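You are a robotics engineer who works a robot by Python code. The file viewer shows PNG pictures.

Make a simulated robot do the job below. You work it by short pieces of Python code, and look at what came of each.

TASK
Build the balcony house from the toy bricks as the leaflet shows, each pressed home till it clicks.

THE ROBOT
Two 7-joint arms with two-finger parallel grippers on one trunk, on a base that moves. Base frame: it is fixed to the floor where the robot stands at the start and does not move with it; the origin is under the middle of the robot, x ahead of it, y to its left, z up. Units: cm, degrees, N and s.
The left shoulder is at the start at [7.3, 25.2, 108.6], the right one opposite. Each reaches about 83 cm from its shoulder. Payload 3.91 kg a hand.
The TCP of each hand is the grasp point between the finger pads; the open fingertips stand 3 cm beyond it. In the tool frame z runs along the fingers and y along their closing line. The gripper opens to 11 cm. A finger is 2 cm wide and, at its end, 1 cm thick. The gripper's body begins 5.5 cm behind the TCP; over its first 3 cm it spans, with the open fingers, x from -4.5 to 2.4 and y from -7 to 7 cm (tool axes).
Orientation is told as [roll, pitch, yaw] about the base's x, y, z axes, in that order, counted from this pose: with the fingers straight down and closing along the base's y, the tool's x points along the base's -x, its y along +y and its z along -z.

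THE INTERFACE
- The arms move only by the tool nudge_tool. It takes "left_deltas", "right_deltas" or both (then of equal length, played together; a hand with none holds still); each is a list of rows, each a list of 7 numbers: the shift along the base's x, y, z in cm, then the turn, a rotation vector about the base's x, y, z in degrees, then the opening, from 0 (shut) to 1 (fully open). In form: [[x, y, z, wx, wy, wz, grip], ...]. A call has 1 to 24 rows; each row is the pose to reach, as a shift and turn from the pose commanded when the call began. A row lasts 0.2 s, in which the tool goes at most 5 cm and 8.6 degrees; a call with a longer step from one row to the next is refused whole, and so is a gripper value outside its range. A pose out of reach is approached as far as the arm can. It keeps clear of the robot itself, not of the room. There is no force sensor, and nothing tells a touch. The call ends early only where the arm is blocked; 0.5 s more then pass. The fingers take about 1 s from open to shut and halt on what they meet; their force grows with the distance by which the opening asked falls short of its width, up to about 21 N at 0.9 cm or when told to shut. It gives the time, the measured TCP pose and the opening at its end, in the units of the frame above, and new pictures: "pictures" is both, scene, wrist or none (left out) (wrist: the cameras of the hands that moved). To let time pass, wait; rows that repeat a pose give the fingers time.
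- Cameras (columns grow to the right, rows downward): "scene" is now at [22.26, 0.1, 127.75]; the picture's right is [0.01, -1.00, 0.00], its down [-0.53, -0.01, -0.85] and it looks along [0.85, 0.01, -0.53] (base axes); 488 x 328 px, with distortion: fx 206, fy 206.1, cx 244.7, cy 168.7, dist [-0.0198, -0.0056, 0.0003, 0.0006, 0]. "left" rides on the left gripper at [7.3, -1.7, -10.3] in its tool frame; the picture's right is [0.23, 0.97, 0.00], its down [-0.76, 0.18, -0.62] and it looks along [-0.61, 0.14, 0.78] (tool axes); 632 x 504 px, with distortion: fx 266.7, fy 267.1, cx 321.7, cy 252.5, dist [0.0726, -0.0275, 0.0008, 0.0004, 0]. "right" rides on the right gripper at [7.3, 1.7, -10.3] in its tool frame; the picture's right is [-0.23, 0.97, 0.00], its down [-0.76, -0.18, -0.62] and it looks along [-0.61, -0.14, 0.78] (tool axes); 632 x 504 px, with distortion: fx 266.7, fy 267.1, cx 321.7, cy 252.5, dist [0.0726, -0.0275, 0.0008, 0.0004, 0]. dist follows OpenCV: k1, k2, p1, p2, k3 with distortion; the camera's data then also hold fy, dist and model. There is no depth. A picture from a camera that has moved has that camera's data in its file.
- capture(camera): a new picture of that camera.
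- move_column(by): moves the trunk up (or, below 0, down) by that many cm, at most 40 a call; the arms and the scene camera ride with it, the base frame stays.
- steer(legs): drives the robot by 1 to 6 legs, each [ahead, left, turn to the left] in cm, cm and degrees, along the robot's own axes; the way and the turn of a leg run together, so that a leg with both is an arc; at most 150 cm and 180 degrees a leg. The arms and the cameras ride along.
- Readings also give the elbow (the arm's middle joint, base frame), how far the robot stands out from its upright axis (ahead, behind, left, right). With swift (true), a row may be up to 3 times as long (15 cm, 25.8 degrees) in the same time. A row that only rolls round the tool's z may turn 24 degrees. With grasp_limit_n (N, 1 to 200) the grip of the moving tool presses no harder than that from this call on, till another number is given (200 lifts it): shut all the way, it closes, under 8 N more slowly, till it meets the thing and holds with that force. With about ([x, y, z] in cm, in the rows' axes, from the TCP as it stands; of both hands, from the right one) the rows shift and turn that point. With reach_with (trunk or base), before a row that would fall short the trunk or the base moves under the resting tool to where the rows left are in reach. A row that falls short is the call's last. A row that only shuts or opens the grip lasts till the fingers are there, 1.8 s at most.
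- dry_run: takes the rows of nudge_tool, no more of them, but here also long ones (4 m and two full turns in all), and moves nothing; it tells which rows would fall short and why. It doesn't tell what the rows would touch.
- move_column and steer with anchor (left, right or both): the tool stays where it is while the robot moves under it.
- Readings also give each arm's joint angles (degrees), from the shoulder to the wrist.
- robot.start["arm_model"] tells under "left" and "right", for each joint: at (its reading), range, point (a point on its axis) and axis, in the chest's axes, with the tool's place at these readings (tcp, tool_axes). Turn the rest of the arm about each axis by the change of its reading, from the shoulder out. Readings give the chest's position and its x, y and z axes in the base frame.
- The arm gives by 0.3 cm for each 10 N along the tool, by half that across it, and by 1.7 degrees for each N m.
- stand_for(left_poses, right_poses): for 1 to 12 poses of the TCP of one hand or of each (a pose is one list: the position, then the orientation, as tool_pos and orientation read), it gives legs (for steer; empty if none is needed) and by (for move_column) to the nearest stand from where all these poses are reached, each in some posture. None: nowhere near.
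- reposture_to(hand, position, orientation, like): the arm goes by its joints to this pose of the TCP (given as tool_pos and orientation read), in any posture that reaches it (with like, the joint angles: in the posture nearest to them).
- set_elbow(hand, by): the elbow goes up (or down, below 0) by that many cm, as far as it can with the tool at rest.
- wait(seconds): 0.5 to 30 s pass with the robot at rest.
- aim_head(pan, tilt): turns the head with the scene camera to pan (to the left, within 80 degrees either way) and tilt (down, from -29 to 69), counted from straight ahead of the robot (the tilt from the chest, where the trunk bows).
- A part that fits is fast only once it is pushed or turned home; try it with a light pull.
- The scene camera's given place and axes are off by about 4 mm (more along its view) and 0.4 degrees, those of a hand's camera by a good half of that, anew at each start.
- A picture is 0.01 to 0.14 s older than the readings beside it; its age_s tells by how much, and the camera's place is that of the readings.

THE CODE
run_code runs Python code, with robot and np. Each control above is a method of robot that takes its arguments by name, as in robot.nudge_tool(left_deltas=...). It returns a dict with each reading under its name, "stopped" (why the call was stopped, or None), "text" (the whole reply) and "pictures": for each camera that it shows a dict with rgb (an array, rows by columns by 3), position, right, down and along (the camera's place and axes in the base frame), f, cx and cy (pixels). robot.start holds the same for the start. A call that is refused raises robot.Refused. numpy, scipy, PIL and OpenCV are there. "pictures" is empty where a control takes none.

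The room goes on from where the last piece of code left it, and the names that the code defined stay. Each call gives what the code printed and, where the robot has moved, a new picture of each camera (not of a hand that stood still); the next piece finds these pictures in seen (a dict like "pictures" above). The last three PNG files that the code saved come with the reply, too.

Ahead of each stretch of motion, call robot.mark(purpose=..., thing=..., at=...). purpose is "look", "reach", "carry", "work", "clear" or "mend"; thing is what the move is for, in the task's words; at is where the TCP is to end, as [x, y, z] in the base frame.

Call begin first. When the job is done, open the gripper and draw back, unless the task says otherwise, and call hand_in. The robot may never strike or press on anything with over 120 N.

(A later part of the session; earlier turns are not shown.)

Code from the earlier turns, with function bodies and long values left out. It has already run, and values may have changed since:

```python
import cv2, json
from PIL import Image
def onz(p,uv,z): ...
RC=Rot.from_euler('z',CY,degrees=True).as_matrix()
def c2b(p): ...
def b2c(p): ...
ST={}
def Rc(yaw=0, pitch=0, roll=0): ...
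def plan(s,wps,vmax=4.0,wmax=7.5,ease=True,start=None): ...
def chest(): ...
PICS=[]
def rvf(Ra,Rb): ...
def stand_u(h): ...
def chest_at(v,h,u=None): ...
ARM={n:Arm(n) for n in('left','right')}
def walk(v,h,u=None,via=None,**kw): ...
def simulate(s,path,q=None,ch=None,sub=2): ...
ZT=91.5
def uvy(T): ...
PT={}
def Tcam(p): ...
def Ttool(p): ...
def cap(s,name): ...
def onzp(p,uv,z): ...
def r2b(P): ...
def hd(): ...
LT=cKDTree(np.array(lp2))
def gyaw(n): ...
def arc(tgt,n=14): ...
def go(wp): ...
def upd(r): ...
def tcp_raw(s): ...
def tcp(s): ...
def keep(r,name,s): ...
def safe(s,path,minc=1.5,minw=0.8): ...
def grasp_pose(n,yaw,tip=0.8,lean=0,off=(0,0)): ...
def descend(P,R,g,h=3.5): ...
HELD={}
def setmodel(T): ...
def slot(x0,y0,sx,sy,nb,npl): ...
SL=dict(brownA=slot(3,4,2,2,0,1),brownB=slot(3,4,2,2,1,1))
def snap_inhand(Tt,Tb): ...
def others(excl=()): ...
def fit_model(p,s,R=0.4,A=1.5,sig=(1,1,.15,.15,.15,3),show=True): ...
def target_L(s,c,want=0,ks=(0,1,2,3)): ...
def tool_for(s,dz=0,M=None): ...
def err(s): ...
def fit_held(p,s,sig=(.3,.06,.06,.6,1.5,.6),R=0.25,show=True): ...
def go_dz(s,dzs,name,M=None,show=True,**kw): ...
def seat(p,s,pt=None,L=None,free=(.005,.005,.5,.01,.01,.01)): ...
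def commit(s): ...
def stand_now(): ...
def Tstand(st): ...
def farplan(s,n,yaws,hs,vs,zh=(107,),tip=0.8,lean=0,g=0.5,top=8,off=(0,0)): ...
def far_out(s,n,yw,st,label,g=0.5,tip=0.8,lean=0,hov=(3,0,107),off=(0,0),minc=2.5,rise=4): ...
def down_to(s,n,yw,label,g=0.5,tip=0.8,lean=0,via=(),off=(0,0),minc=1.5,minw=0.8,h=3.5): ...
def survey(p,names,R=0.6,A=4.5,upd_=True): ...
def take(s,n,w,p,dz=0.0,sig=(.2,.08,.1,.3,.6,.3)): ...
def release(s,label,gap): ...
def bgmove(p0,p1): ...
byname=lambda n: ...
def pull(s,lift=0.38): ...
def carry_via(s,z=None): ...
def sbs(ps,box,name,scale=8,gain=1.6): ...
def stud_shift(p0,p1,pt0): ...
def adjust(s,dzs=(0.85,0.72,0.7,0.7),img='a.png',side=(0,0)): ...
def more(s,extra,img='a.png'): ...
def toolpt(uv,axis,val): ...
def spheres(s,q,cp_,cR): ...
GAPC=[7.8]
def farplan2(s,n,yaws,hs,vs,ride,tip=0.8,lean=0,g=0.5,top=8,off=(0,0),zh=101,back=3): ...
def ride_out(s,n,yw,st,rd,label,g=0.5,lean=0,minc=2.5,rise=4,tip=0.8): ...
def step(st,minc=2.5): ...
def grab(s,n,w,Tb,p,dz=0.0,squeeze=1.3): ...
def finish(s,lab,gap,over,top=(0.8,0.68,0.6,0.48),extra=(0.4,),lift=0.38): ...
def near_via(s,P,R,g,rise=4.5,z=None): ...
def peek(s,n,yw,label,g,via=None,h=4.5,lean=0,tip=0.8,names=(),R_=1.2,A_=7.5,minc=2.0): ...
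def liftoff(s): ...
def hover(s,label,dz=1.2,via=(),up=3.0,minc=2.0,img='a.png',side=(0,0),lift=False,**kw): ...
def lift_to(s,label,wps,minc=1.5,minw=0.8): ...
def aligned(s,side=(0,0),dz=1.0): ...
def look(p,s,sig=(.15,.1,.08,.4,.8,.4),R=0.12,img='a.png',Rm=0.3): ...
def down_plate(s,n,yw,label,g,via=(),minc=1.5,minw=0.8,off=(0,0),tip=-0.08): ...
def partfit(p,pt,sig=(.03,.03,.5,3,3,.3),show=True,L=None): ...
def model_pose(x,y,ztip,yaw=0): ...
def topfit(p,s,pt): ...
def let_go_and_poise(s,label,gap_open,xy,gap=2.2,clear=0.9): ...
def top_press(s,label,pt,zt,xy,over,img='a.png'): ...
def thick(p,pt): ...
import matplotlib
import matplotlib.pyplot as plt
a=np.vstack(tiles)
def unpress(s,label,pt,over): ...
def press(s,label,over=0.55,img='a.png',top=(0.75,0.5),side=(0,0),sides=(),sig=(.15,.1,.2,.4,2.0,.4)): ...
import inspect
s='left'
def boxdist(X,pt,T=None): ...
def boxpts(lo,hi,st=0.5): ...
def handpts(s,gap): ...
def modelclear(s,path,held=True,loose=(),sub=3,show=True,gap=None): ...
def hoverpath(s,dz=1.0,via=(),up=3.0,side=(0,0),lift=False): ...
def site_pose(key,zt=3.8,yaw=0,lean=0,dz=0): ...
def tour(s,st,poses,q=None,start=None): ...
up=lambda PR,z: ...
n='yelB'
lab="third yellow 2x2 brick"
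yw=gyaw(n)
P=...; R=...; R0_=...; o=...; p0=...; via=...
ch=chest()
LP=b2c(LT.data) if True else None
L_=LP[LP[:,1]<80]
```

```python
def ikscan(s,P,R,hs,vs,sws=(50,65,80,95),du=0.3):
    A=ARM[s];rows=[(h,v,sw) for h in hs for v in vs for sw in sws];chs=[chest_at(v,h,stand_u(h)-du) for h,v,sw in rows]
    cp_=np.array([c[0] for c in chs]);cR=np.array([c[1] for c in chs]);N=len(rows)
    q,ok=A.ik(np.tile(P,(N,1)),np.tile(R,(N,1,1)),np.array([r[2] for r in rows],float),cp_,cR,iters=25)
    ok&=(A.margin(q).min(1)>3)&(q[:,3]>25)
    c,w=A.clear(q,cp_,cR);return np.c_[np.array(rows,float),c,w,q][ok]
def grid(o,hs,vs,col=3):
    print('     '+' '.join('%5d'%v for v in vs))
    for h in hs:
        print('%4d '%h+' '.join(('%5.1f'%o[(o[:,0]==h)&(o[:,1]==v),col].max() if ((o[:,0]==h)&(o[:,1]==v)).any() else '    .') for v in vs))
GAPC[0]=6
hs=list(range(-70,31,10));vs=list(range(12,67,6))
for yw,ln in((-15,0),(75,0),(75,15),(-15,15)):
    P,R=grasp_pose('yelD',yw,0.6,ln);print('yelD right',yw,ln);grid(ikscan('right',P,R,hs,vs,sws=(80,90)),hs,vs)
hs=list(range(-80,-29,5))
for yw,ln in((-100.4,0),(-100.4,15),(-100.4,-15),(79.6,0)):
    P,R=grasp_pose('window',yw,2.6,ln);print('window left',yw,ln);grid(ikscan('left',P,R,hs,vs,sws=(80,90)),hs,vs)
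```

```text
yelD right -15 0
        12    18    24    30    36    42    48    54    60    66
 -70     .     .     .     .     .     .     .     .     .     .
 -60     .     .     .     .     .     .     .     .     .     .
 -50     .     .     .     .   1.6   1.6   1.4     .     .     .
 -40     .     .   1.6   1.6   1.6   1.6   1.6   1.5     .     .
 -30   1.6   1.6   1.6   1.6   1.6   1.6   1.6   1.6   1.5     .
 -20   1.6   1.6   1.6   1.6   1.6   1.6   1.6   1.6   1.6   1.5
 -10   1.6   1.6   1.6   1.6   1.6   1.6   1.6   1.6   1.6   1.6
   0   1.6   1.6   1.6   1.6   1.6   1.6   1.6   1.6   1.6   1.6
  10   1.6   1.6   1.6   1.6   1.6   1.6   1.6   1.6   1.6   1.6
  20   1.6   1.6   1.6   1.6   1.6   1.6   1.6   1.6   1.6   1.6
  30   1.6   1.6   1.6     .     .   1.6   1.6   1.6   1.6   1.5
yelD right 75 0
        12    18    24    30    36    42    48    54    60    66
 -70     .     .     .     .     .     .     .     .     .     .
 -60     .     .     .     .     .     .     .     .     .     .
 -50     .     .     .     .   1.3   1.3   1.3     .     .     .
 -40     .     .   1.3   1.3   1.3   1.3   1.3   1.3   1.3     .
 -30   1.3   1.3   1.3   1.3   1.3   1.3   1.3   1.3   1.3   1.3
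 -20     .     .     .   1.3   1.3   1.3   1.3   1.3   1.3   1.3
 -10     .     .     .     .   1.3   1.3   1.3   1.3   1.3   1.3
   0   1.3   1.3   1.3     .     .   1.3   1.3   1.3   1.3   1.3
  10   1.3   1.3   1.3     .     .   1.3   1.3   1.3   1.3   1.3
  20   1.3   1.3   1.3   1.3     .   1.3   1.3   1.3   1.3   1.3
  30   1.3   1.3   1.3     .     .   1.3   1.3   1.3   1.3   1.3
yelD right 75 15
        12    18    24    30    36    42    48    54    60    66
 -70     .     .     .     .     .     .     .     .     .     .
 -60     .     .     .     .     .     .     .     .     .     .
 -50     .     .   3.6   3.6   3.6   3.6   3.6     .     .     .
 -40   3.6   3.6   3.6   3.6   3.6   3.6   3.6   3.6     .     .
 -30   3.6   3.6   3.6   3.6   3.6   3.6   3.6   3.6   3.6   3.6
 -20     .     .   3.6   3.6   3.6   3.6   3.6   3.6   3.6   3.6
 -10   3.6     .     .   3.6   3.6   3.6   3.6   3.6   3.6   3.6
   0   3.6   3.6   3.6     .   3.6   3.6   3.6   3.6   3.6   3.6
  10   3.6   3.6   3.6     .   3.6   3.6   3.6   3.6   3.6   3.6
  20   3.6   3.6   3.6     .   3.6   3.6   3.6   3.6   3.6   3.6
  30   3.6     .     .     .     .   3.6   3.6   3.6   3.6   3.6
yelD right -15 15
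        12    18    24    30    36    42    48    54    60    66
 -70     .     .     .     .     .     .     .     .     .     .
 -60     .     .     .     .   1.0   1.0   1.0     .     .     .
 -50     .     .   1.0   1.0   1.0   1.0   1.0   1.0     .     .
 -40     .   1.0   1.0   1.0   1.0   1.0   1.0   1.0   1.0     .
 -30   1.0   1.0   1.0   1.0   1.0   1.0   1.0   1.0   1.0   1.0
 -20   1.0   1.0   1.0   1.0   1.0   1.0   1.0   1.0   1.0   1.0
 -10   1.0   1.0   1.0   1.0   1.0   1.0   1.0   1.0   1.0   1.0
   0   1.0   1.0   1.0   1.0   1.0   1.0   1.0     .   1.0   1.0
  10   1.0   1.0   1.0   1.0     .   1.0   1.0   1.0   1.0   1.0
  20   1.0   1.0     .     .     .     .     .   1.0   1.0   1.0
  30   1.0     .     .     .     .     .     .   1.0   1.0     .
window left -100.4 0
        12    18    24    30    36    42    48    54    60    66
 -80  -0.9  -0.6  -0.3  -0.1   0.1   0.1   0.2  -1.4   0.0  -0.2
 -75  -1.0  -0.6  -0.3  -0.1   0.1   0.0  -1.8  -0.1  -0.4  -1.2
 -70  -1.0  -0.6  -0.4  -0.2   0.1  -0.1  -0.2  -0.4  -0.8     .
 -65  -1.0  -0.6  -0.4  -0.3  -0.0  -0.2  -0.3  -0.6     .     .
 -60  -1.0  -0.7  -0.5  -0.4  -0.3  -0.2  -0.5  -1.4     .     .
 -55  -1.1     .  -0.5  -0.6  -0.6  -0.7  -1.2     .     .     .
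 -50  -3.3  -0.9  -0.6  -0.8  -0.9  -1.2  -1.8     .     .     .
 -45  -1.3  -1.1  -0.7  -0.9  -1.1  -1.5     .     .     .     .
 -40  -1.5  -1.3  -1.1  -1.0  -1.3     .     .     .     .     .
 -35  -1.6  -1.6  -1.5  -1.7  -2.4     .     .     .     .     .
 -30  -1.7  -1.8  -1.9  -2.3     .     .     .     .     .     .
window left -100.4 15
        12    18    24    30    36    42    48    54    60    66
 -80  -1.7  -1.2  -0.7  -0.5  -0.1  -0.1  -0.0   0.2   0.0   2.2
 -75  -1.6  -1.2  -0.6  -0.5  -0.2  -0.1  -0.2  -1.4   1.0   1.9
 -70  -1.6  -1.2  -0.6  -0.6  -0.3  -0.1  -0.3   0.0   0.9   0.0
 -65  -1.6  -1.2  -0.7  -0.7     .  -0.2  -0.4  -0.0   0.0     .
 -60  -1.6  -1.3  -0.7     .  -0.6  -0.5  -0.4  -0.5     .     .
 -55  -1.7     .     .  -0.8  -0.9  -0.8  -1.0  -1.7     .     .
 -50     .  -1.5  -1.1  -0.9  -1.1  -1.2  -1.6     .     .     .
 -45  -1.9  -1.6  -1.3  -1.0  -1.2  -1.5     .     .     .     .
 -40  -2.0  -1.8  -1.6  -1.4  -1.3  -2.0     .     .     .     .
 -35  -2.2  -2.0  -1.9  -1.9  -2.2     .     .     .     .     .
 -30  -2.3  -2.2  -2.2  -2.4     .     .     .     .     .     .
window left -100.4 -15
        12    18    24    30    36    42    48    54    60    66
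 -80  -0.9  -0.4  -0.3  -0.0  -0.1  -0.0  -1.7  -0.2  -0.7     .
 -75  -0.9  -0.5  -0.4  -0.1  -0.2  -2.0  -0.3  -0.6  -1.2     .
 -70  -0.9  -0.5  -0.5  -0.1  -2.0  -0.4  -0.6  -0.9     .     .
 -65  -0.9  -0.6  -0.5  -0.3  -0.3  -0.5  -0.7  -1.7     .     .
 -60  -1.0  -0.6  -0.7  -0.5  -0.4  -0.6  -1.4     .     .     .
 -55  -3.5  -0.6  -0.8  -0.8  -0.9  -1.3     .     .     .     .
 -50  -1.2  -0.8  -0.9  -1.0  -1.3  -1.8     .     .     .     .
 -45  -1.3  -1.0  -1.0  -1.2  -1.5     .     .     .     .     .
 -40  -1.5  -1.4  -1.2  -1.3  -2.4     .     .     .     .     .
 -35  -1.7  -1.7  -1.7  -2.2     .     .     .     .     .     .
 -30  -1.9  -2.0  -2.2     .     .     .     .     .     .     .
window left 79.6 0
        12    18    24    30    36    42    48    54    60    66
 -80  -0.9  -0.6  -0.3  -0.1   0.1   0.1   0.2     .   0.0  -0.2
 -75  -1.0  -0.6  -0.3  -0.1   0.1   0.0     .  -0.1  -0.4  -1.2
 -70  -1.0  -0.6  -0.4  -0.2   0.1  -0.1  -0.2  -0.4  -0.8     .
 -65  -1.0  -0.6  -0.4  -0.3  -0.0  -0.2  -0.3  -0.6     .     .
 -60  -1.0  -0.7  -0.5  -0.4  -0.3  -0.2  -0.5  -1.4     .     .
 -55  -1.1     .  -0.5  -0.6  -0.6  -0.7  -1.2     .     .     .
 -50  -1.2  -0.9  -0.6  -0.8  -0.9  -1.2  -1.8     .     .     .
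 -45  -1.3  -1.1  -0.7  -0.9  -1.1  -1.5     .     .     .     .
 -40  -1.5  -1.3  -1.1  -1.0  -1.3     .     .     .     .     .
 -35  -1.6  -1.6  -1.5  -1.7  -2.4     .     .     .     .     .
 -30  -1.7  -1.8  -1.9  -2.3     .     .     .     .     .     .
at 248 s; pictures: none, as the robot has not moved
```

```python
def grid2(o,hs,vs):
    print('     '+' '.join('%8d'%v for v in vs))
    for h in hs:
        L=[]
        for v in vs:
            m=o[(o[:,0]==h)&(o[:,1]==v)]
            L.append('%4.1f/%-3d'%tuple(m[m[:,3].argmax(),[3,2]]) if len(m) else '       .')
        print('%4d '%h+' '.join(L))
hs=list(range(-80,-29,10));vs=list(range(12,67,6))
for yw,ln in((-100.4,0),):
    P,R=grasp_pose('window',yw,2.6,ln);print('window left',yw,ln);grid2(ikscan('left',P,R,hs,vs,sws=(15,30,45,60,75,90,105,120)),hs,vs)
hs=list(range(0,91,10));vs=list(range(0,67,6))
for yw,ln in((79.6,0),(79.6,15),(-100.4,0)):
    P,R=grasp_pose('window',yw,2.6,ln);print('window right',yw,ln);grid2(ikscan('right',P,R,hs,vs,sws=(30,45,60,75,90,105)),hs,vs)
```

```text
window left -100.4 0
           12       18       24       30       36       42       48       54       60       66
 -80  3.4/60   3.8/60   4.0/60   3.9/60   1.1/75   1.1/75   1.1/75   1.0/75   2.4/60   1.2/60 
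 -70  3.3/60   3.7/60   0.7/75   1.0/75   0.9/75   0.8/75   0.5/75   2.0/60   1.7/45         .
 -60  0.1/75   0.5/75   0.5/75   0.6/75   0.6/75   2.5/60   1.8/60   0.9/45         .        .
 -50 -0.2/75   0.2/75   2.8/60   2.5/60   2.0/60   2.6/45  -0.1/45         .        .        .
 -40  2.0/60   2.2/60   2.0/60   3.1/45   1.8/45         .        .        .        .        .
 -30  2.6/45   2.6/45   2.0/45   0.3/45         .        .        .        .        .        .
window right 79.6 0
            0        6       12       18       24       30       36       42       48       54       60       66
   0        .        .        .        .        .        .        .        .        .        .        .        .
  10        .        .        .        .        .        .        .        .        .        .        .        .
  20        .        .        .        .        .        .        .        .        .  0.3/45   0.7/45   0.1/45 
  30        .        .        .        .        .        .        .  0.6/45   2.0/45   2.6/45   2.6/45   2.1/45 
  40        .        .        .        .        . -1.0/45   1.8/45   3.0/45   1.9/60   2.0/60   1.8/60   1.5/60 
  50        .        .        .        .  0.7/45   2.5/45   1.7/60   2.2/60   2.6/60  -0.2/75  -0.4/75  -4.9/105
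  60        .        .        .  2.3/45   2.5/60   2.3/60   0.2/75   0.1/75   0.2/75   0.2/75  -0.1/75  -0.3/75 
  70        .        .  4.1/45   3.5/60   1.3/75   0.4/75   0.5/75   0.5/75   0.5/75   0.4/75   3.3/60   2.7/60 
  80        .  5.5/60   4.1/75   2.4/75   1.2/75   0.6/75   0.7/75   0.8/75   3.9/60   3.8/60   3.4/60   2.6/60 
  90  6.7/60   3.9/105  3.1/75   1.4/75   0.9/75   0.8/75   3.9/60   3.9/60   4.0/60         .        .        .
window right 79.6 15
            0        6       12       18       24       30       36       42       48       54       60       66
   0        .        .        .        .        .        .        .        .        .        .        .        .
  10        .        .        .        .        .        .        .        .        .        .        .        .
  20        .        .        .        .        .        .        .  0.2/45   1.2/45   1.6/45   1.2/45  -0.4/45 
  30        .        .        .        .        . -0.6/45   1.6/45   2.5/45   3.0/45   1.1/60   1.0/60   1.8/45 
  40        .        .        .        .  2.1/45   3.5/45   2.3/60   2.1/60   2.1/60   2.0/60   1.7/60   1.0/60 
  50        .        .        .  4.7/60   4.8/60   3.9/60   3.0/60   0.2/75  -0.4/75  -5.1/105 -0.8/75  -1.3/75 
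  60        .        .  7.0/60   6.7/60   5.2/60   2.6/75   1.3/75   0.2/75  -0.1/75  -0.2/75  -0.6/75  -1.2/75 
  70        .  8.9/75   8.1/60   5.9/75   3.7/75   1.8/75   0.9/75   0.3/75   0.1/75  -0.0/75   2.8/60   1.7/60 
  80 10.6/75   9.3/75   7.0/75   4.5/75   2.5/75   1.1/75   0.7/75   0.5/75   3.7/60   3.5/60   2.7/60   1.3/60 
  90  9.8/105  8.0/75   5.3/75   2.9/75   1.5/75   0.7/75   3.9/60   4.0/60         .        .        .        .
window right -100.4 0
            0        6       12       18       24       30       36       42       48       54       60       66
   0        .        .        .        .        .        .        .        .        .        .        .        .
  10        .        .        .        .        .        .        .        .        .        .        .        .
  20        .        .        .        .        .        .        .        .        .  0.3/45   0.7/45   0.1/45 
  30        .        .        .        .        .        .        .  0.6/45   2.0/45   2.6/45   2.6/45   2.1/45 
  40        .        .        .        .        . -1.0/45   1.9/45   3.0/45   1.9/60   2.0/60   1.8/60   1.5/60 
  50        .        .        .        .  0.7/45   2.5/45   1.7/60   2.2/60   2.6/60  -0.2/75  -0.4/75         .
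  60        .        .        .  2.3/45   2.5/60   2.3/60   0.2/75   0.1/75   0.2/75   0.2/75  -0.1/75   2.5/60 
  70        .        .  4.1/45   3.5/60   1.3/75   0.4/75   0.5/75   0.5/75   0.5/75   3.5/60   3.3/60   2.7/60 
  80        .  5.5/60   4.1/75   2.4/75   1.2/75   0.6/75   3.6/60   3.7/60   3.9/60   3.8/60   3.4/60   2.6/60 
  90  6.7/60   3.9/105  3.1/75   1.4/75   3.2/60   3.5/60   3.9/60   3.9/60   4.0/60         .        .        .
at 248 s; pictures: none, as the robot has not moved
```

```python
hs=list(range(-60,71,10));vs=list(range(-24,37,6))
for yw,ln in((75,15),(75,0),(-105,-15)):
    P,R=grasp_pose('yelD',yw,0.6,ln);print('yelD left',yw,ln);grid2(ikscan('left',P,R,hs,vs,sws=(60,75,90)),hs,vs)
for yw,ln in((97.5,0),(97.5,15)):
    P,R=grasp_pose('slopeB',yw,0.6,ln);print('slopeB left',yw,ln);grid2(ikscan('left',P,R,hs,vs,sws=(60,75,90)),hs,vs)
print(ARM['left'].L,ARM['right'].L)
```

```text
30       36
 -60        .        .        .        .        .        . -4.6/75  -1.8/60  -2.2/60  -2.9/60  -3.7/60 
 -50        .        .        .        .        . -6.0/75  -2.3/60  -2.5/60  -2.9/60  -3.5/60         .
 -40        .        .        .        .        . -2.6/60  -2.6/60  -2.9/60  -3.2/60         .        .
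 -30        .        .        .        . -2.6/60  -2.7/60  -2.8/60  -3.0/60         .        .        .
 -20  2.6/75   0.5/75  -2.0/90         .        .        .        .        .        .        .        .
 -10  2.7/75   0.9/75  -0.8/75         .        .        .        .        .        . -2.4/90         .
   0  2.8/75   1.8/60  -0.4/75  -2.4/90         .        .        .        .        .        .        .
  10  3.6/60   3.4/60   2.4/60   1.7/60   1.1/60   0.8/60   0.7/60  -1.1/90         .        .        .
  20  3.6/90   3.6/75   3.6/60   2.8/60   2.3/60   1.9/60   0.8/75         .        .        .        .
  30  3.6/75   3.6/60   3.6/75   3.6/60   3.6/60   2.1/90         .        .        .        .        .
  40  3.6/75   3.6/60   3.6/75   3.6/90         .        .        .        .        .        .        .
  50  3.6/90   3.6/60   3.6/90         .        .        .        .        .        .        .        .
  60        .        .        .        .        .        .        .        .        .        .        .
  70        .        .        .        .        .        .        .        .        .        .        .
yelD left 75 0
          -24      -18      -12       -6        0        6       12       18       24       30       36
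 -60        .        .        .        .        .        .        . -6.2/90  -5.7/60  -5.9/60  -5.9/60 
 -50        .        .        .        .        .        . -6.8/75  -5.7/60  -5.7/60  -5.6/60  -5.1/60 
 -40  1.3/90         .        .        .        .        . -5.4/60  -5.4/60  -5.3/60         .        .
 -30  1.3/75   0.9/75         .        .        .        . -4.9/60  -4.9/60         .        .        .
 -20  1.3/75   0.5/75  -1.4/75  -3.3/90         .        .        .        .        .        .        .
 -10  1.3/75   0.6/75  -1.0/75  -1.9/60  -3.9/90         .        .        .        .        .        .
   0  1.3/75   0.9/60  -0.4/60  -1.5/60  -3.6/90         .        .        .        . -3.8/90         .
  10  1.3/90   1.3/75   1.1/60   0.2/60  -0.5/60  -0.9/60  -1.2/60  -1.2/60  -2.4/90         .        .
  20  1.3/60   1.3/75   1.3/60   1.3/60   0.7/60   0.3/60  -0.0/60  -1.3/90         .        .        .
  30  1.3/75   1.3/75   1.3/60   1.3/60   1.3/75   1.3/60         .        .        .        .        .
  40  1.3/75   1.3/60   1.3/90   1.3/90   1.3/90         .        .        .        .        .        .
  50  1.3/75   1.3/90   1.3/90         .        .        .        .        .        .        .        .
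  60        .        .        .        .        .        .        .        .        .        .        .
  70        .        .        .        .        .        .        .        .        .        .        .
yelD left -105 -15
          -24      -18      -12       -6        0        6       12       18       24       30       36
 -60        .        .        .        .        .        . -4.6/75  -1.8/60  -2.3/60  -2.9/60  -3.7/60 
 -50        .        .        .        .        . -6.0/75  -2.3/60  -2.5/60  -2.9/60  -3.5/60  -3.5/60 
 -40        .        .        .        . -5.7/75  -2.6/60  -2.7/60  -2.9/60  -3.2/60  -3.2/60  -2.7/60 
 -30        .        .        . -3.7/75  -2.6/60  -2.7/60  -2.8/60  -3.0/60  -2.9/60  -2.6/60  -1.8/60 
 -20 -0.0/90  -0.0/90  -1.7/75  -2.0/60  -2.4/60  -2.5/60  -2.6/60  -2.7/60  -2.4/60  -1.9/60         .
 -10 -0.0/75  -0.0/90  -0.0/60  -1.0/60  -1.6/60  -1.8/60  -1.9/60  -1.7/60  -1.4/60  -2.4/90         .
   0 -0.0/75  -0.0/60  -0.0/60  -0.5/60  -1.1/60  -1.4/60  -1.5/60  -1.3/60  -3.0/90         .        .
  10 -0.0/60  -0.0/60  -0.0/90  -0.0/75  -0.0/75  -0.0/60  -0.0/60  -1.1/90         .        .        .
  20 -0.0/60  -0.0/60  -0.0/60  -0.0/75  -0.0/90  -0.0/60  -0.0/90         .        .        .        .
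  30 -0.0/75  -0.0/75  -0.0/60  -0.0/90  -0.0/90  -0.0/90         .        .        .        .        .
  40 -0.0/75  -0.0/75  -0.0/75  -0.0/75         .        .        .        .        .        .        .
  50 -0.0/60  -0.0/60  -0.0/90         .        .        .        .        .        .        .        .
  60        .        .        .        .        .        .        .        .        .        .        .
  70        .        .        .        .        .        .        .        .        .        .        .
slopeB left 97.5 0
          -24      -18      -12       -6        0        6       12       18       24       30       36
 -60 -0.6/60  -2.6/60  -6.1/75  -6.7/90         .        . -3.9/90   0.4/75   0.7/60   0.4/75  -0.0/75 
 -50 -1.6/60  -4.8/75  -6.7/90         .        . -1.4/75  -0.5/75   0.1/60  -0.1/75  -0.5/75  -1.4/75 
 -40 -3.4/75  -5.7/75  -6.3/75         .        . -0.9/60  -0.6/60  -0.6/60  -1.0/60         .        .
 -30 -4.1/75  -6.3/75  -6.0/75         .        .        .        .        .        .        .        .
 -20 -4.4/75  -6.5/75  -6.0/75         .        .        .        .        .        .        .        .
 -10 -2.9/60  -4.0/60  -4.3/60  -6.4/90         .        .        .        .        .        .        .
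   0 -2.8/60  -4.0/60  -4.5/60  -4.4/60         .        .        .        .        .        .        .
  10 -1.1/60  -2.6/60  -3.7/60  -4.6/60  -5.3/60  -5.8/60  -6.1/60         .        .        .        .
  20  0.1/60  -1.0/60  -2.1/60  -3.0/60  -3.7/60  -4.1/60         .        .        .        .        .
  30  2.5/60   1.3/60   0.3/60  -0.7/75         .        .        .        .        .        .        .
  40        .        .        .        .        .        .        .        .        .        .        .
  50        .        .        .        .        .        .        .        .        .        .        .
  60        .        .        .        .        .        .        .        .        .        .        .
  70        .        .        .        .        .        .        .        .        .        .        .
slopeB left 97.5 15
          -24      -18      -12       -6        0        6       12       18       24       30       36
 -60  0.8/75  -2.3/75  -4.3/75         .        . -4.1/90   0.8/75   2.8/60   2.2/60   1.2/60  -0.7/75 
 -50 -0.7/75  -3.4/75  -6.4/90         .        .  0.2/75   1.9/60   1.5/60   0.7/60         .        .
 -40 -1.8/75  -3.9/75         .        .        .        . -0.2/75         .        .        . -5.8/60 
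 -30 -2.4/75  -4.1/75         .        .        .        .        .        .        .        .        .
 -20 -2.6/75  -4.2/75         .        .        .        .        .        .        .        .        .
 -10 -0.2/60  -1.2/60  -6.1/90         .        .        .        .        .        .        .        .
   0  0.0/60  -1.1/60  -1.7/60         .        .        .        . -6.1/90         .        .        .
  10  2.1/60   0.6/60  -0.5/60  -1.4/60  -2.0/60  -2.3/60         .        .        .        .        .
  20  4.0/60   2.7/60   1.5/60   0.7/60  -0.6/75         .        .        .        .        .        .
  30  7.1/60   5.9/60   4.4/90         .        .        .        .        .        .        .        .
  40        .        .        .        .        .        .        .        .        .        .        .
  50        .        .        .        .        .        .        .        .        .        .        .
  60        .        .        .        .        .        .        .        .        .        .        .
  70        .        .        .        .        .        .        .        .        .        .        .
[[ -66.  170.]
 [ -23.  147.]
 [-147.  147.]
 [   2.  144.]
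 [-164.  164.]
 [-115.  115.]
 [-172.  172.]] [[ -66.  170.]
 [ -23.  147.]
 [-147.  147.]
 [   2.  144.]
 [-164.  164.]
 [-115.  115.]
 [-172.  172.]]
at 248 s; pictures: none, as the robot has not moved
```

```python
res=[]
for k,p_ in enumerate(PICS):
    try:
        Tc=Tcam(p_);X=ap(inv(Tc),(PT['window']['T'][:3,3]+[0,0,2])[None])
        if X[0,2]>3:
            uv=pcam(p_,X)[0]
            if 20<uv[0]<610 and 20<uv[1]<270: res.append((np.linalg.norm(X),k,p_['name'],p_['side'],uv.round()))
    except Exception as e: pass
res.sort(key=lambda r:r[0]);print(res[:8])
ims=[]
for d,k,nm,sd,uv in res[:4]:
    x,y=int(uv[0]),int(uv[1]);a=np.pad(PICS[k]['rgb'],((60,60),(60,60),(0,0)))[y:y+120,x:x+120]
    ims.append(cv2.resize(np.clip(a*1.4,0,255).astype(np.uint8),None,fx=4,fy=4,interpolation=cv2.INTER_CUBIC))
Image.fromarray(np.vstack([np.hstack(ims[:2]),np.hstack(ims[2:4])])).save('w.png')
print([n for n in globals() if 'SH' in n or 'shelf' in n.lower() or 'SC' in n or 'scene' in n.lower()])
print([(p_['name'],p_['side']) for p_ in PICS[:25]])
```

```text
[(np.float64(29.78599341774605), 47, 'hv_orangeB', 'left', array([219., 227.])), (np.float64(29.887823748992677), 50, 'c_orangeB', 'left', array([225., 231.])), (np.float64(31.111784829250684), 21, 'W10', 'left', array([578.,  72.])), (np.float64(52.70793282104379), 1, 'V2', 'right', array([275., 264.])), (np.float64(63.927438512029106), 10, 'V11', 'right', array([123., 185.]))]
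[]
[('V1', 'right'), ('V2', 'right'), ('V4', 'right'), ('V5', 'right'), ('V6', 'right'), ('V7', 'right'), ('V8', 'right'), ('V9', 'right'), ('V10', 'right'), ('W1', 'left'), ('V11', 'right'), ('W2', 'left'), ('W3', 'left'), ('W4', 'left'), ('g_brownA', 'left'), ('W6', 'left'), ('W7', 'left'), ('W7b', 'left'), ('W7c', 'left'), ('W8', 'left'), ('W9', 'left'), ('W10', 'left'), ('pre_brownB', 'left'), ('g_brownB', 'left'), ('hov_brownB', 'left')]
at 248 s; pictures: w.png
```

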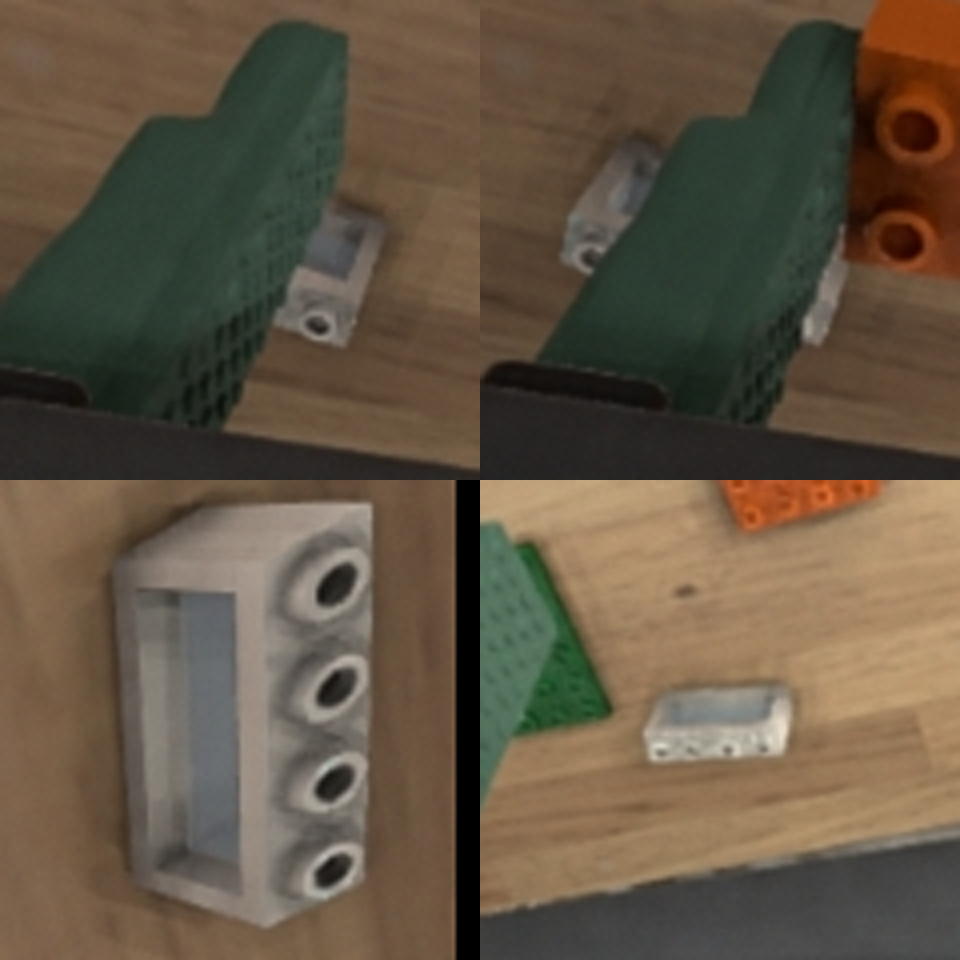

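```python
pr=cap('right','room_r');ps=robot.capture(camera='scene')['pictures']['scene']
Image.fromarray(cv2.resize(np.clip(pr['rgb'][:400,:450]*1.2,0,255).astype(np.uint8),None,fx=2.5,fy=2.5,interpolation=cv2.INTER_CUBIC)).save('a.png')
Image.fromarray(cv2.resize(np.clip(ps['rgb'][:,288:]*1.7,0,255).astype(np.uint8),None,fx=4,fy=4,interpolation=cv2.INTER_CUBIC)).save('b.png')
p0_=robot.start['pictures']['scene']
Image.fromarray(cv2.resize(np.clip(p0_['rgb']*1.3,0,255).astype(np.uint8),None,fx=2.5,fy=2.5,interpolation=cv2.INTER_CUBIC)).save('c.png')
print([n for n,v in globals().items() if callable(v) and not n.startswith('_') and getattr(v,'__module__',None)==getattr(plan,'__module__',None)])
```

```text
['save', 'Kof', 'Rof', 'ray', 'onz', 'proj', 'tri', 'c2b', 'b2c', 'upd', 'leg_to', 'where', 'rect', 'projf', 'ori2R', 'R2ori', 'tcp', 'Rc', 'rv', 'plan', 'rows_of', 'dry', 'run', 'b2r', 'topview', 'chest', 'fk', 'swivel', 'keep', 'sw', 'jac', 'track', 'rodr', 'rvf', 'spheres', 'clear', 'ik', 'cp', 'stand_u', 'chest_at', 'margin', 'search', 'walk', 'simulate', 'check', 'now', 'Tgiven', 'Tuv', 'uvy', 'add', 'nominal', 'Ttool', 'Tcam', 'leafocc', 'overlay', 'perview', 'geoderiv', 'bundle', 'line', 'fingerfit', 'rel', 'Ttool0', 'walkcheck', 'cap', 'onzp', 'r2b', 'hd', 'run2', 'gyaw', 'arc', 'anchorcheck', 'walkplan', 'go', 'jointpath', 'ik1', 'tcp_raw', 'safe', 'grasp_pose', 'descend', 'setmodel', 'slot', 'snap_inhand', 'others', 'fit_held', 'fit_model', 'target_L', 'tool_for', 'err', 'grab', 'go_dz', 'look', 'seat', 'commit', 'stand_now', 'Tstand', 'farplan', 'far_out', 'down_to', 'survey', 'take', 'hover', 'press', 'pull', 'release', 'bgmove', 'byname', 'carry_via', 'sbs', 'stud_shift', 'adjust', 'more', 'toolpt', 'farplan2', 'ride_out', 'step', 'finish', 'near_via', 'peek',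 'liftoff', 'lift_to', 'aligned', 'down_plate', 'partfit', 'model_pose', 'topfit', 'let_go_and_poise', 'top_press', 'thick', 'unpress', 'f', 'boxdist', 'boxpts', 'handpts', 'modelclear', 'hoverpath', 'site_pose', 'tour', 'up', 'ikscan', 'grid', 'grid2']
at 248 s; pictures: a.png, b.png, c.png
```

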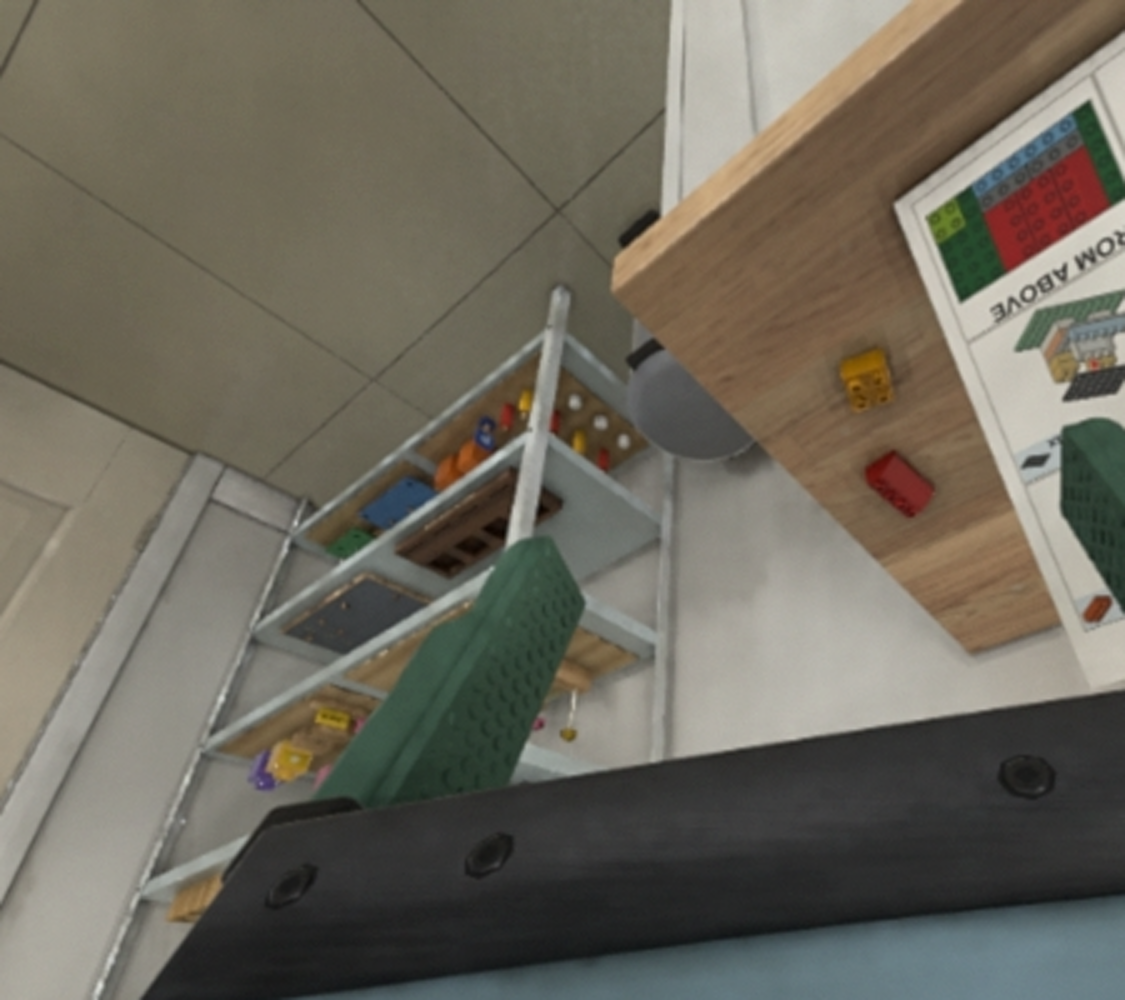

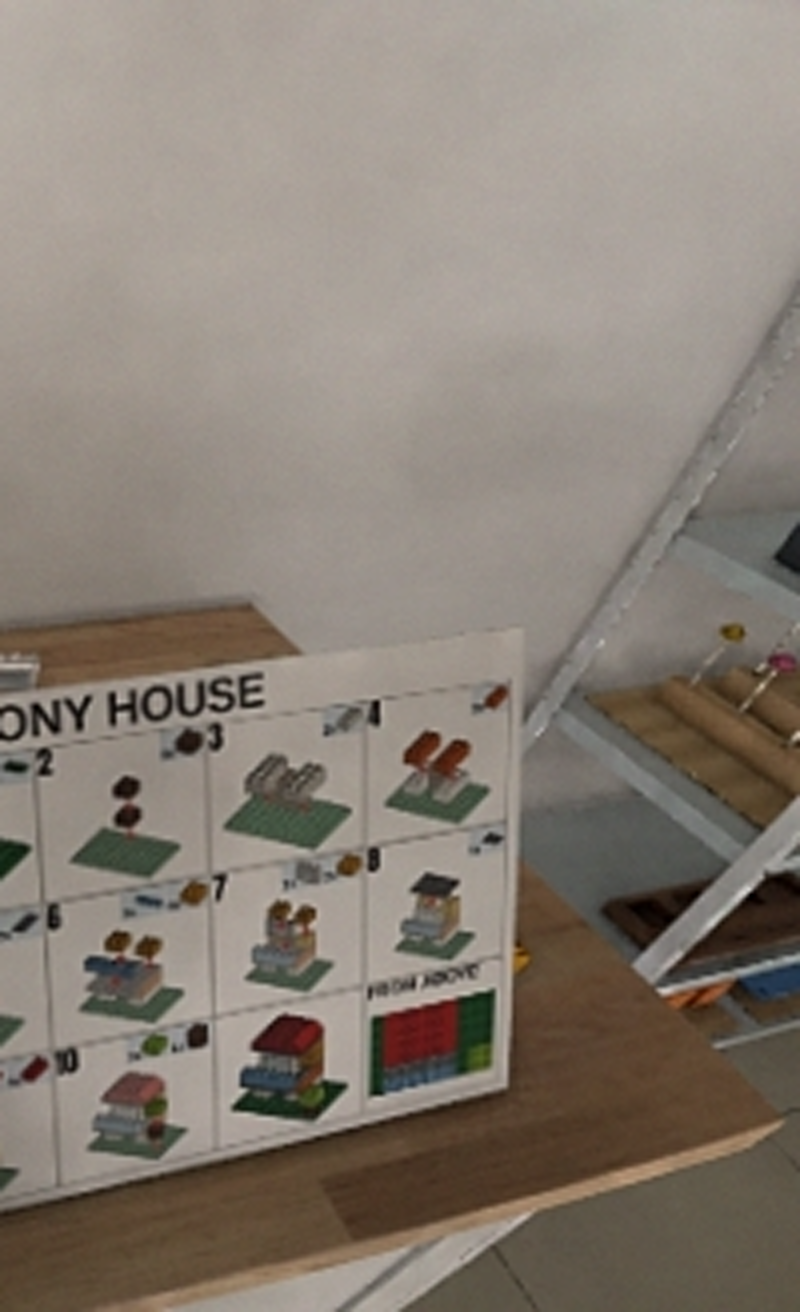

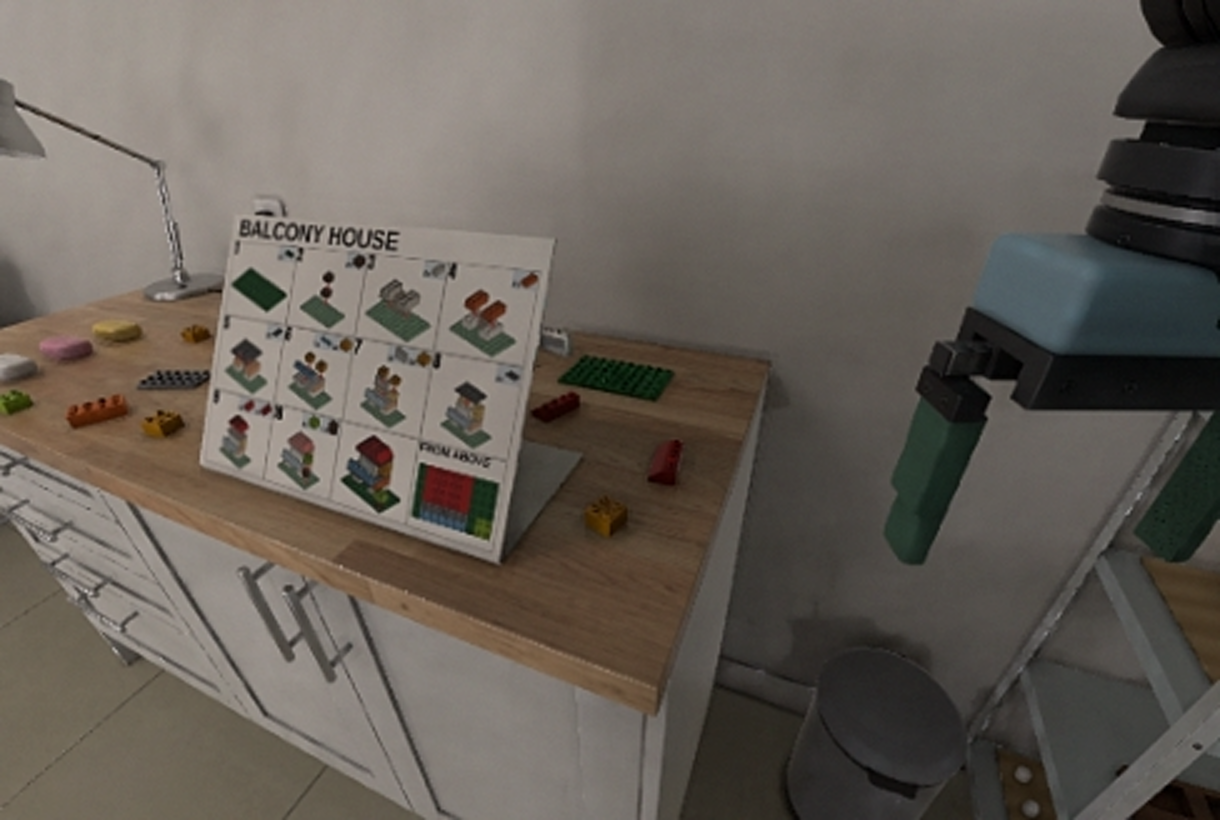

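```python
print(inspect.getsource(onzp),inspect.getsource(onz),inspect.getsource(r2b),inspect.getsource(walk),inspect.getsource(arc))
print('shelf near foot',b2c(onz(pr,562/2.5,290/2.5,0)),'far foot',b2c(onz(pr,304/2.5,500/2.5,0)),'counter corner',b2c(onz(pr,613/2.5,292/2.5,ZT)))
```

```text
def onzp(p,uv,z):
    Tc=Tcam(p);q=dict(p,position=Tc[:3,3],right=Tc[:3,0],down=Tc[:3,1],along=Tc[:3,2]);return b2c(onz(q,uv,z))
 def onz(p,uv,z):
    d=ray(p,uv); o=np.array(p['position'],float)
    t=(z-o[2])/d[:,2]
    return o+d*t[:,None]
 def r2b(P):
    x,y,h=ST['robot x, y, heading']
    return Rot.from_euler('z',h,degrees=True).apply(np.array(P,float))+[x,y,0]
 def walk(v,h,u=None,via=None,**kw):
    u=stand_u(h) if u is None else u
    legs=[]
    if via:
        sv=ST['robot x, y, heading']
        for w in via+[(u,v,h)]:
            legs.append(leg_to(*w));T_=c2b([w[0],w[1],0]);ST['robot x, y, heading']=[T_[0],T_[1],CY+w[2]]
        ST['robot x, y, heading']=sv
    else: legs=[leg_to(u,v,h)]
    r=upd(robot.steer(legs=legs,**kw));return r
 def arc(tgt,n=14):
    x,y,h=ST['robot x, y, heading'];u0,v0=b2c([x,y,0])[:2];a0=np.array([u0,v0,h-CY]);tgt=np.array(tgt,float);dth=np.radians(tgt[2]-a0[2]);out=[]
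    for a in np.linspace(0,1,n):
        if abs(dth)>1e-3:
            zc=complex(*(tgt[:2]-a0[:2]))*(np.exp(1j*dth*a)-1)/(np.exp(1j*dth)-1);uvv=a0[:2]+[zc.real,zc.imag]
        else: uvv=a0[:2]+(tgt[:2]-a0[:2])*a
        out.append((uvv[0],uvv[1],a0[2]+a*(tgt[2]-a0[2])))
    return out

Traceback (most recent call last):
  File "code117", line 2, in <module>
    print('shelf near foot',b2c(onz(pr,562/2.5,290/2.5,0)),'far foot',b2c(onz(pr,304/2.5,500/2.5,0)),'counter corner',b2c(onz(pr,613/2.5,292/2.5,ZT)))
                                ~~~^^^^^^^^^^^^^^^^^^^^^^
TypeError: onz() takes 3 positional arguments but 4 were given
at 248 s; pictures: none, as the robot has not moved
```

```python
print('shelf near foot',onzp(pr,np.array([[562/2.5,290/2.5]]),0),'far foot',onzp(pr,np.array([[304/2.5,500/2.5]]),0),'counter corner',onzp(pr,np.array([[613/2.5,292/2.5]]),ZT))
def arc2(a0,tgt,n=12):
    a0=np.array(a0,float);tgt=np.array(tgt,float);dth=np.radians(tgt[2]-a0[2]);out=[]
    for a in np.linspace(0,1,n):
        if abs(dth)>1e-3:
            zc=complex(*(tgt[:2]-a0[:2]))*(np.exp(1j*dth*a)-1)/(np.exp(1j*dth)-1);uvv=a0[:2]+[zc.real,zc.imag]
        else: uvv=a0[:2]+(tgt[:2]-a0[:2])*a
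        out.append((uvv[0],uvv[1],a0[2]+a*(tgt[2]-a0[2])))
    return np.array(out)
def rpose(st,xyz,yaw,pitch=0):
    h=np.radians(st[2]);c,s_=np.cos(h),np.sin(h)
    return c2b([st[0]+c*xyz[0]-s_*xyz[1],st[1]+s_*xyz[0]+c*xyz[1],xyz[2]]),Rc(st[2]+yaw,pitch)
def torob(st,P):
    h=np.radians(st[2]);c,s_=np.cos(h),np.sin(h);d=b2c(P)-[st[0],st[1],0];return np.array([c*d[0]+s_*d[1],-s_*d[0]+c*d[1],d[2]])
class Sim:
    def __init__(S,o=None):
        S.st=np.array(stand_now(),float) if o is None else o.st.copy();S.q={k:np.array(ST[k+'_joint angles'],float) for k in('left','right')} if o is None else {k:v.copy() for k,v in o.q.items()}
    def ch(S,st=None):
        st=S.st if st is None else st;return chest_at(st[1],st[2],st[0])
    def pose(S,s):
        o=ARM[s].fk(S.q[s][None],*S.ch());return o[0][0],o[1][0]
    def move(S,s,poses,tag='',show=True):
        A=ARM[s];ch=S.ch();pa=plan(s,[(p_[0],p_[1],0.5) for p_ in poses],start=S.pose(s));qs=simulate(s,pa,S.q[s],ch,sub=1);c,w=A.clear(qs,*ch);S.q[s]=qs[-1]
        pts=A.fk(qs[-1:],*ch)[2];sv=np.degrees(A.swv(pts[:,1],pts[:,3],pts[:,5]))[0]
        if show: print('%-10s %s rows %d clear %.1f (row %d, end %.1f) wall %.1f margin %.0f(j%d) swivel %.0f'%(tag,s,len(pa),c.min(),c.argmin(),c[-1],w.min(),A.margin(qs).min(),A.margin(qs).min(0).argmin()+1,sv),qs[-1].round(0))
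        return c.min(),w.min(),A.margin(qs).min()
    def walk(S,legs,tag='',show=True):
        pts=[];a0=S.st
        for t in legs: pts.append(arc2(a0,t,16));a0=np.array(t,float)
        pts=np.vstack(pts);chs=[S.ch(a) for a in pts];cp_=np.array([c[0] for c in chs]);cR=np.array([c[1] for c in chs]);o=[]
        for s in('left','right'):
            qq=np.tile(S.q[s],(len(pts),1));c,w=ARM[s].clear(qq,cp_,cR);C,r=ARM[s].spheres(qq,cp_,cR);C=b2c(C);o+=[c.min(),w.min(),(C[...,1]-r).min()]
        legs_=min(stand_u(a[2])+4.6+(2 if abs(a[2])<15 else 0)-a[0] for a in pts);S.st=a0
        if show: print('%-10s walk left clear %.1f wall %.1f vmin %.0f | right clear %.1f wall %.1f vmin %.0f | legs %.1f'%(tag,*o,legs_))
        return min(o[0],o[3]),min(o[1],o[4]),legs_
SU=lambda v,h,du=0.5:(stand_u(h)-du,v,h)
GAPC[0]=11
for v1,h1 in((-4,35),(0,30),(-8,35),(-2,40)):
    S=Sim();p0,R0_=S.pose('left')
    S.move('left',[(p0+[0,0,4],R0_),rpose(S.st,(33,30,114),30,10)],'ride')
    S.walk([(-20.5,35,8),SU(v1,h1)],'to yelD')
    g=grasp_pose('yelD',75,0.6,15);print(torob(S.st,g[0]))
    GAPC[0]=6
    S.move('left',[(g[0]+RC@[-7,-2,14],g[1]),(g[0]+RC@[0,-1,5],g[1]),g],'pick')
    GAPC[0]=11
```

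```text
shelf near foot [[ 29.15 -53.93   0.  ]] far foot [[  28.16 -152.11    0.  ]] counter corner [[ 0.44  0.7  90.98]]
ride       left rows 7 clear 15.0 (row 4, end 15.2) wall 33.8 margin 9(j4) swivel 97 [ 100.   69.  -76.  135.   91. -102.   95.]
to yelD    walk left clear 5.7 wall 36.4 vmin 11 | right clear 14.6 wall 29.6 vmin -56 | legs 5.1
[ 39.2  -10.31  94.74]
pick       left rows 16 clear 3.6 (row 15, end 3.6) wall 40.6 margin 5(j4) swivel 85 [  91.  -10. -104.   79.   74.  -87.  133.]
ride       left rows 7 clear 15.0 (row 4, end 15.2) wall 33.8 margin 9(j4) swivel 97 [ 100.   69.  -76.  135.   91. -102.   95.]
to yelD    walk left clear 5.7 wall 36.4 vmin 16 | right clear 14.6 wall 30.7 vmin -55 | legs 5.1
[37.25 -9.91 94.74]
pick       left rows 16 clear 2.7 (row 15, end 2.7) wall 40.6 margin 4(j4) swivel 84 [  92.  -10. -105.   83.   75.  -87.  141.]
ride       left rows 7 clear 15.0 (row 4, end 15.2) wall 33.8 margin 9(j4) swivel 97 [ 100.   69.  -76.  135.   91. -102.   95.]
to yelD    walk left clear 5.7 wall 36.4 vmin 7 | right clear 14.6 wall 29.6 vmin -60 | legs 5.1
[41.5  -7.03 94.74]
pick       left rows 15 clear 3.6 (row 14, end 3.6) wall 40.6 margin 6(j4) swivel 86 [  91.   -4. -102.   82.   72.  -87.  129.]
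ride       left rows 7 clear 15.0 (row 4, end 15.2) wall 33.8 margin 9(j4) swivel 97 [ 100.   69.  -76.  135.   91. -102.   95.]
to yelD    walk left clear 5.7 wall 36.4 vmin 11 | right clear 14.6 wall 28.8 vmin -50 | legs 5.1
[ 37.38 -15.65  94.74]
pick       left rows 17 clear 3.6 (row 16, end 3.6) wall 40.6 margin 4(j2) swivel 84 [  91.  -19. -105.   71.   75.  -85.  128.]
at 248 s; pictures: none, as the robot has not moved
```

```python
from scipy.spatial import cKDTree
zz=np.arange(80,170,2.)
sh=[(u,-52,z) for u in np.arange(27,62,2.) for z in zz]+[(27,v,z) for v in np.arange(-110,-52,2.) for z in zz]
if LT.n<4000 or b2c(LT.data)[:,1].min()>-40: LT=cKDTree(np.vstack([LT.data,c2b(np.array(sh))]))
best=[]
S=Sim();p0,R0_=S.pose('left')
S.move('left',[(p0+[0,0,4],R0_),rpose(S.st,(35,26,115),30,10)],'ride')
S.walk([(-20.5,35,10),SU(-4,37)],'to yelD')
g=grasp_pose('yelD',75,0.6,15);GAPC[0]=6
S.move('left',[(g[0]+RC@[-6,-1,12],g[1]),(g[0]+RC@[0,-1,5],g[1]),g],'pick')
S.move('left',[(g[0]+RC@[0,-1,5],g[1]),(g[0]+RC@[-6,-1,12],g[1]),rpose(S.st,(36,22,115),30,10)],'back')
for v2,h2 in((12,55),(12,60),(8,65),(16,50),(14,55),(10,60),(6,70)):
  for ln in(15,):
    S2=Sim(S);g=grasp_pose('window',79.6,2.6,ln);print(v2,h2,ln,torob(SU(v2,h2),g[0]))
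    S2.walk([SU(v2,h2)],'to window')
    S2.move('right',[(c2b([38,18,116]),Rc(70,ln)),(g[0]+[0,0,5],g[1]),g],'pick')
```

```text
ride       left rows 8 clear 10.9 (row 7, end 10.9) wall 33.8 margin 10(j4) swivel 97 [ 102.   59.  -76.  131.   92. -103.  101.]
to yelD    walk left clear 3.4 wall 36.1 vmin 10 | right clear 5.3 wall 29.2 vmin -55 | legs 5.1
pick       left rows 15 clear 3.6 (row 14, end 3.6) wall 40.6 margin 10(j2) swivel 85 [  91.  -12. -103.   77.   73.  -87.  130.]
back       left rows 14 clear 4.4 (row 0, end 18.3) wall 40.6 margin 10(j2) swivel 94 [ 105.   52.  -81.  128.   92. -102.  106.]
12 55 15 [ 62.22 -49.78  96.74]
to window  walk left clear 18.3 wall 63.1 vmin 10 | right clear 5.3 wall 27.3 vmin -55 | legs 4.2
pick       right rows 13 clear 4.1 (row 12, end 4.1) wall 4.1 margin -46(j7) swivel 74 [  92.   38. -104.   29.  -68.   65. -218.]
12 60 15 [ 57.69 -55.1   96.74]
to window  walk left clear 18.3 wall 63.1 vmin 10 | right clear 5.1 wall 26.9 vmin -55 | legs 3.9
pick       right rows 13 clear 6.6 (row 0, end 6.8) wall 4.1 margin -40(j7) swivel 70 [  95.   51. -109.   44.  -67.   60. -212.]
8 65 15 [ 56.27 -58.18  96.74]
to window  walk left clear 18.3 wall 63.1 vmin 10 | right clear 4.9 wall 25.3 vmin -55 | legs 3.8
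pick       right rows 13 clear 6.0 (row 0, end 7.7) wall 4.1 margin -38(j7) swivel 69 [  96.   53. -111.   43.  -66.   60. -210.]
16 50 15 [ 63.1  -46.55  96.74]
to window  walk left clear 18.3 wall 63.1 vmin 10 | right clear 5.3 wall 27.6 vmin -55 | legs 4.4
pick       right rows 13 clear 3.3 (row 12, end 3.3) wall 4.1 margin -47(j7) swivel 75 [  92.   36. -103.   31.  -68.   65. -219.]
14 55 15 [ 60.58 -50.93  96.74]
to window  walk left clear 18.3 wall 63.1 vmin 10 | right clear 5.3 wall 27.2 vmin -55 | legs 4.2
pick       right rows 13 clear 5.3 (row 12, end 5.3) wall 4.1 margin -43(j7) swivel 73 [  94.   44. -106.   38.  -68.   63. -215.]
10 60 15 [ 59.42 -54.1   96.74]
to window  walk left clear 18.3 wall 63.1 vmin 10 | right clear 5.1 wall 27.0 vmin -55 | legs 4.0
pick       right rows 13 clear 6.2 (row 12, end 6.2) wall 4.1 margin -41(j7) swivel 71 [  94.   46. -107.   37.  -67.   62. -213.]
6 70 15 [ 52.8  -62.    96.74]
to window  walk left clear 18.3 wall 63.1 vmin 9 | right clear 4.7 wall 23.5 vmin -55 | legs 3.6
pick       right rows 14 clear 5.3 (row 0, end 8.7) wall 4.1 margin -35(j7) swivel 67 [  98.   60. -115.   48.  -65.   58. -207.]
at 248 s; pictures: none, as the robot has not moved
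```

```python
S=Sim();p0,R0_=S.pose('left');GAPC[0]=11
S.move('left',[(p0+[0,0,4],R0_),rpose(S.st,(33,29,117),30,10)],'ride')
S.walk([(-20.5,35,10),SU(-2,38)],'to yelD')
g=grasp_pose('yelD',75,0.6,15);GAPC[0]=6
S.move('left',[(g[0]+RC@[-6,-1,12],g[1]),(g[0]+RC@[0,-1,5],g[1]),g],'pick')
S.move('left',[(g[0]+RC@[0,-1,5],g[1]),(g[0]+RC@[-6,-1,12],g[1]),rpose(S.st,(33,29,117),30,10)],'back')
SA=S
for v2,h2,ln in((10,62,-15),(8,66,-15),(10,66,-10),(8,72,-10),(10,72,-5),(8,80,0),(11,76,0)):
    S2=Sim(SA);g=grasp_pose('window',-100.4,2.6,ln);print(v2,h2,ln,torob(SU(v2,h2),g[0]))
    S2.walk([SU(v2,h2,1.0)],'to window')
    S2.move('right',[(c2b([38,16,118]),Rc(-20,0)),(g[0]+[0,0,6],g[1]),g],'pick')
```

```text
ride       left rows 8 clear 14.4 (row 7, end 14.4) wall 33.8 margin 10(j4) swivel 98 [ 104.   66.  -74.  133.   96. -105.   97.]
to yelD    walk left clear 7.4 wall 36.8 vmin 12 | right clear 6.0 wall 29.1 vmin -52 | legs 5.1
pick       left rows 16 clear 3.6 (row 15, end 3.6) wall 40.6 margin 6(j2) swivel 83 [  92.  -17. -105.   74.   75.  -85.  131.]
back       left rows 16 clear 4.5 (row 0, end 25.9) wall 40.6 margin 6(j2) swivel 97 [ 107.   66.  -77.  133.   96. -104.   97.]
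10 62 -15 [ 57.5  -56.14  96.74]
to window  walk left clear 25.9 wall 70.6 vmin 12 | right clear 6.0 wall 27.0 vmin -52 | legs 4.3
pick       right rows 25 clear 6.3 (row 0, end 6.4) wall 4.5 margin 6(j6) swivel 68 [  95.   49. -111.   39.  -64.   61.  -33.]
8 66 -15 [ 55.24 -59.13  96.74]
to window  walk left clear 25.9 wall 70.6 vmin 12 | right clear 5.8 wall 25.4 vmin -52 | legs 4.2
pick       right rows 26 clear 5.9 (row 0, end 7.4) wall 4.5 margin 4(j6) swivel 68 [  96.   54. -112.   42.  -65.   60.  -31.]
10 66 -10 [ 53.71 -59.87  96.71]
to window  walk left clear 25.9 wall 70.6 vmin 12 | right clear 5.8 wall 25.4 vmin -52 | legs 4.0
pick       right rows 26 clear 5.6 (row 25, end 5.6) wall 4.3 margin 2(j6) swivel 68 [  96.   54. -112.   41.  -67.   65.  -31.]
8 72 -10 [ 48.97 -64.26  96.71]
to window  walk left clear 25.9 wall 70.6 vmin 10 | right clear 5.4 wall 23.4 vmin -52 | legs 3.7
pick       right rows 26 clear 5.4 (row 0, end 6.8) wall 4.3 margin -3(j6) swivel 68 [  98.   63. -113.   49.  -69.   63.  -26.]
10 72 -5 [ 47.38 -64.84  96.65]
to window  walk left clear 25.9 wall 70.6 vmin 12 | right clear 5.4 wall 23.4 vmin -52 | legs 3.6
pick       right rows 26 clear 5.1 (row 25, end 5.1) wall 4.2 margin -5(j6) swivel 69 [  97.   63. -112.   47.  -72.   68.  -26.]
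8 80 0 [ 40.06 -69.76  96.58]
to window  walk left clear 25.9 wall 70.6 vmin 7 | right clear 5.3 wall 21.3 vmin -52 | legs 3.1
pick       right rows 27 clear 4.5 (row 26, end 4.5) wall 3.9 margin -10(j6) swivel 71 [  96.   72. -108.   51.  -77.   73.  -22.]
11 76 0 [ 42.01 -67.91  96.58]
to window  walk left clear 25.9 wall 70.6 vmin 12 | right clear 5.4 wall 22.3 vmin -52 | legs 3.2
pick       right rows 27 clear 3.9 (row 26, end 3.9) wall 4.0 margin -9(j6) swivel 71 [  96.   69. -109.   51.  -77.   73.  -24.]
at 248 s; pictures: none, as the robot has not moved
```

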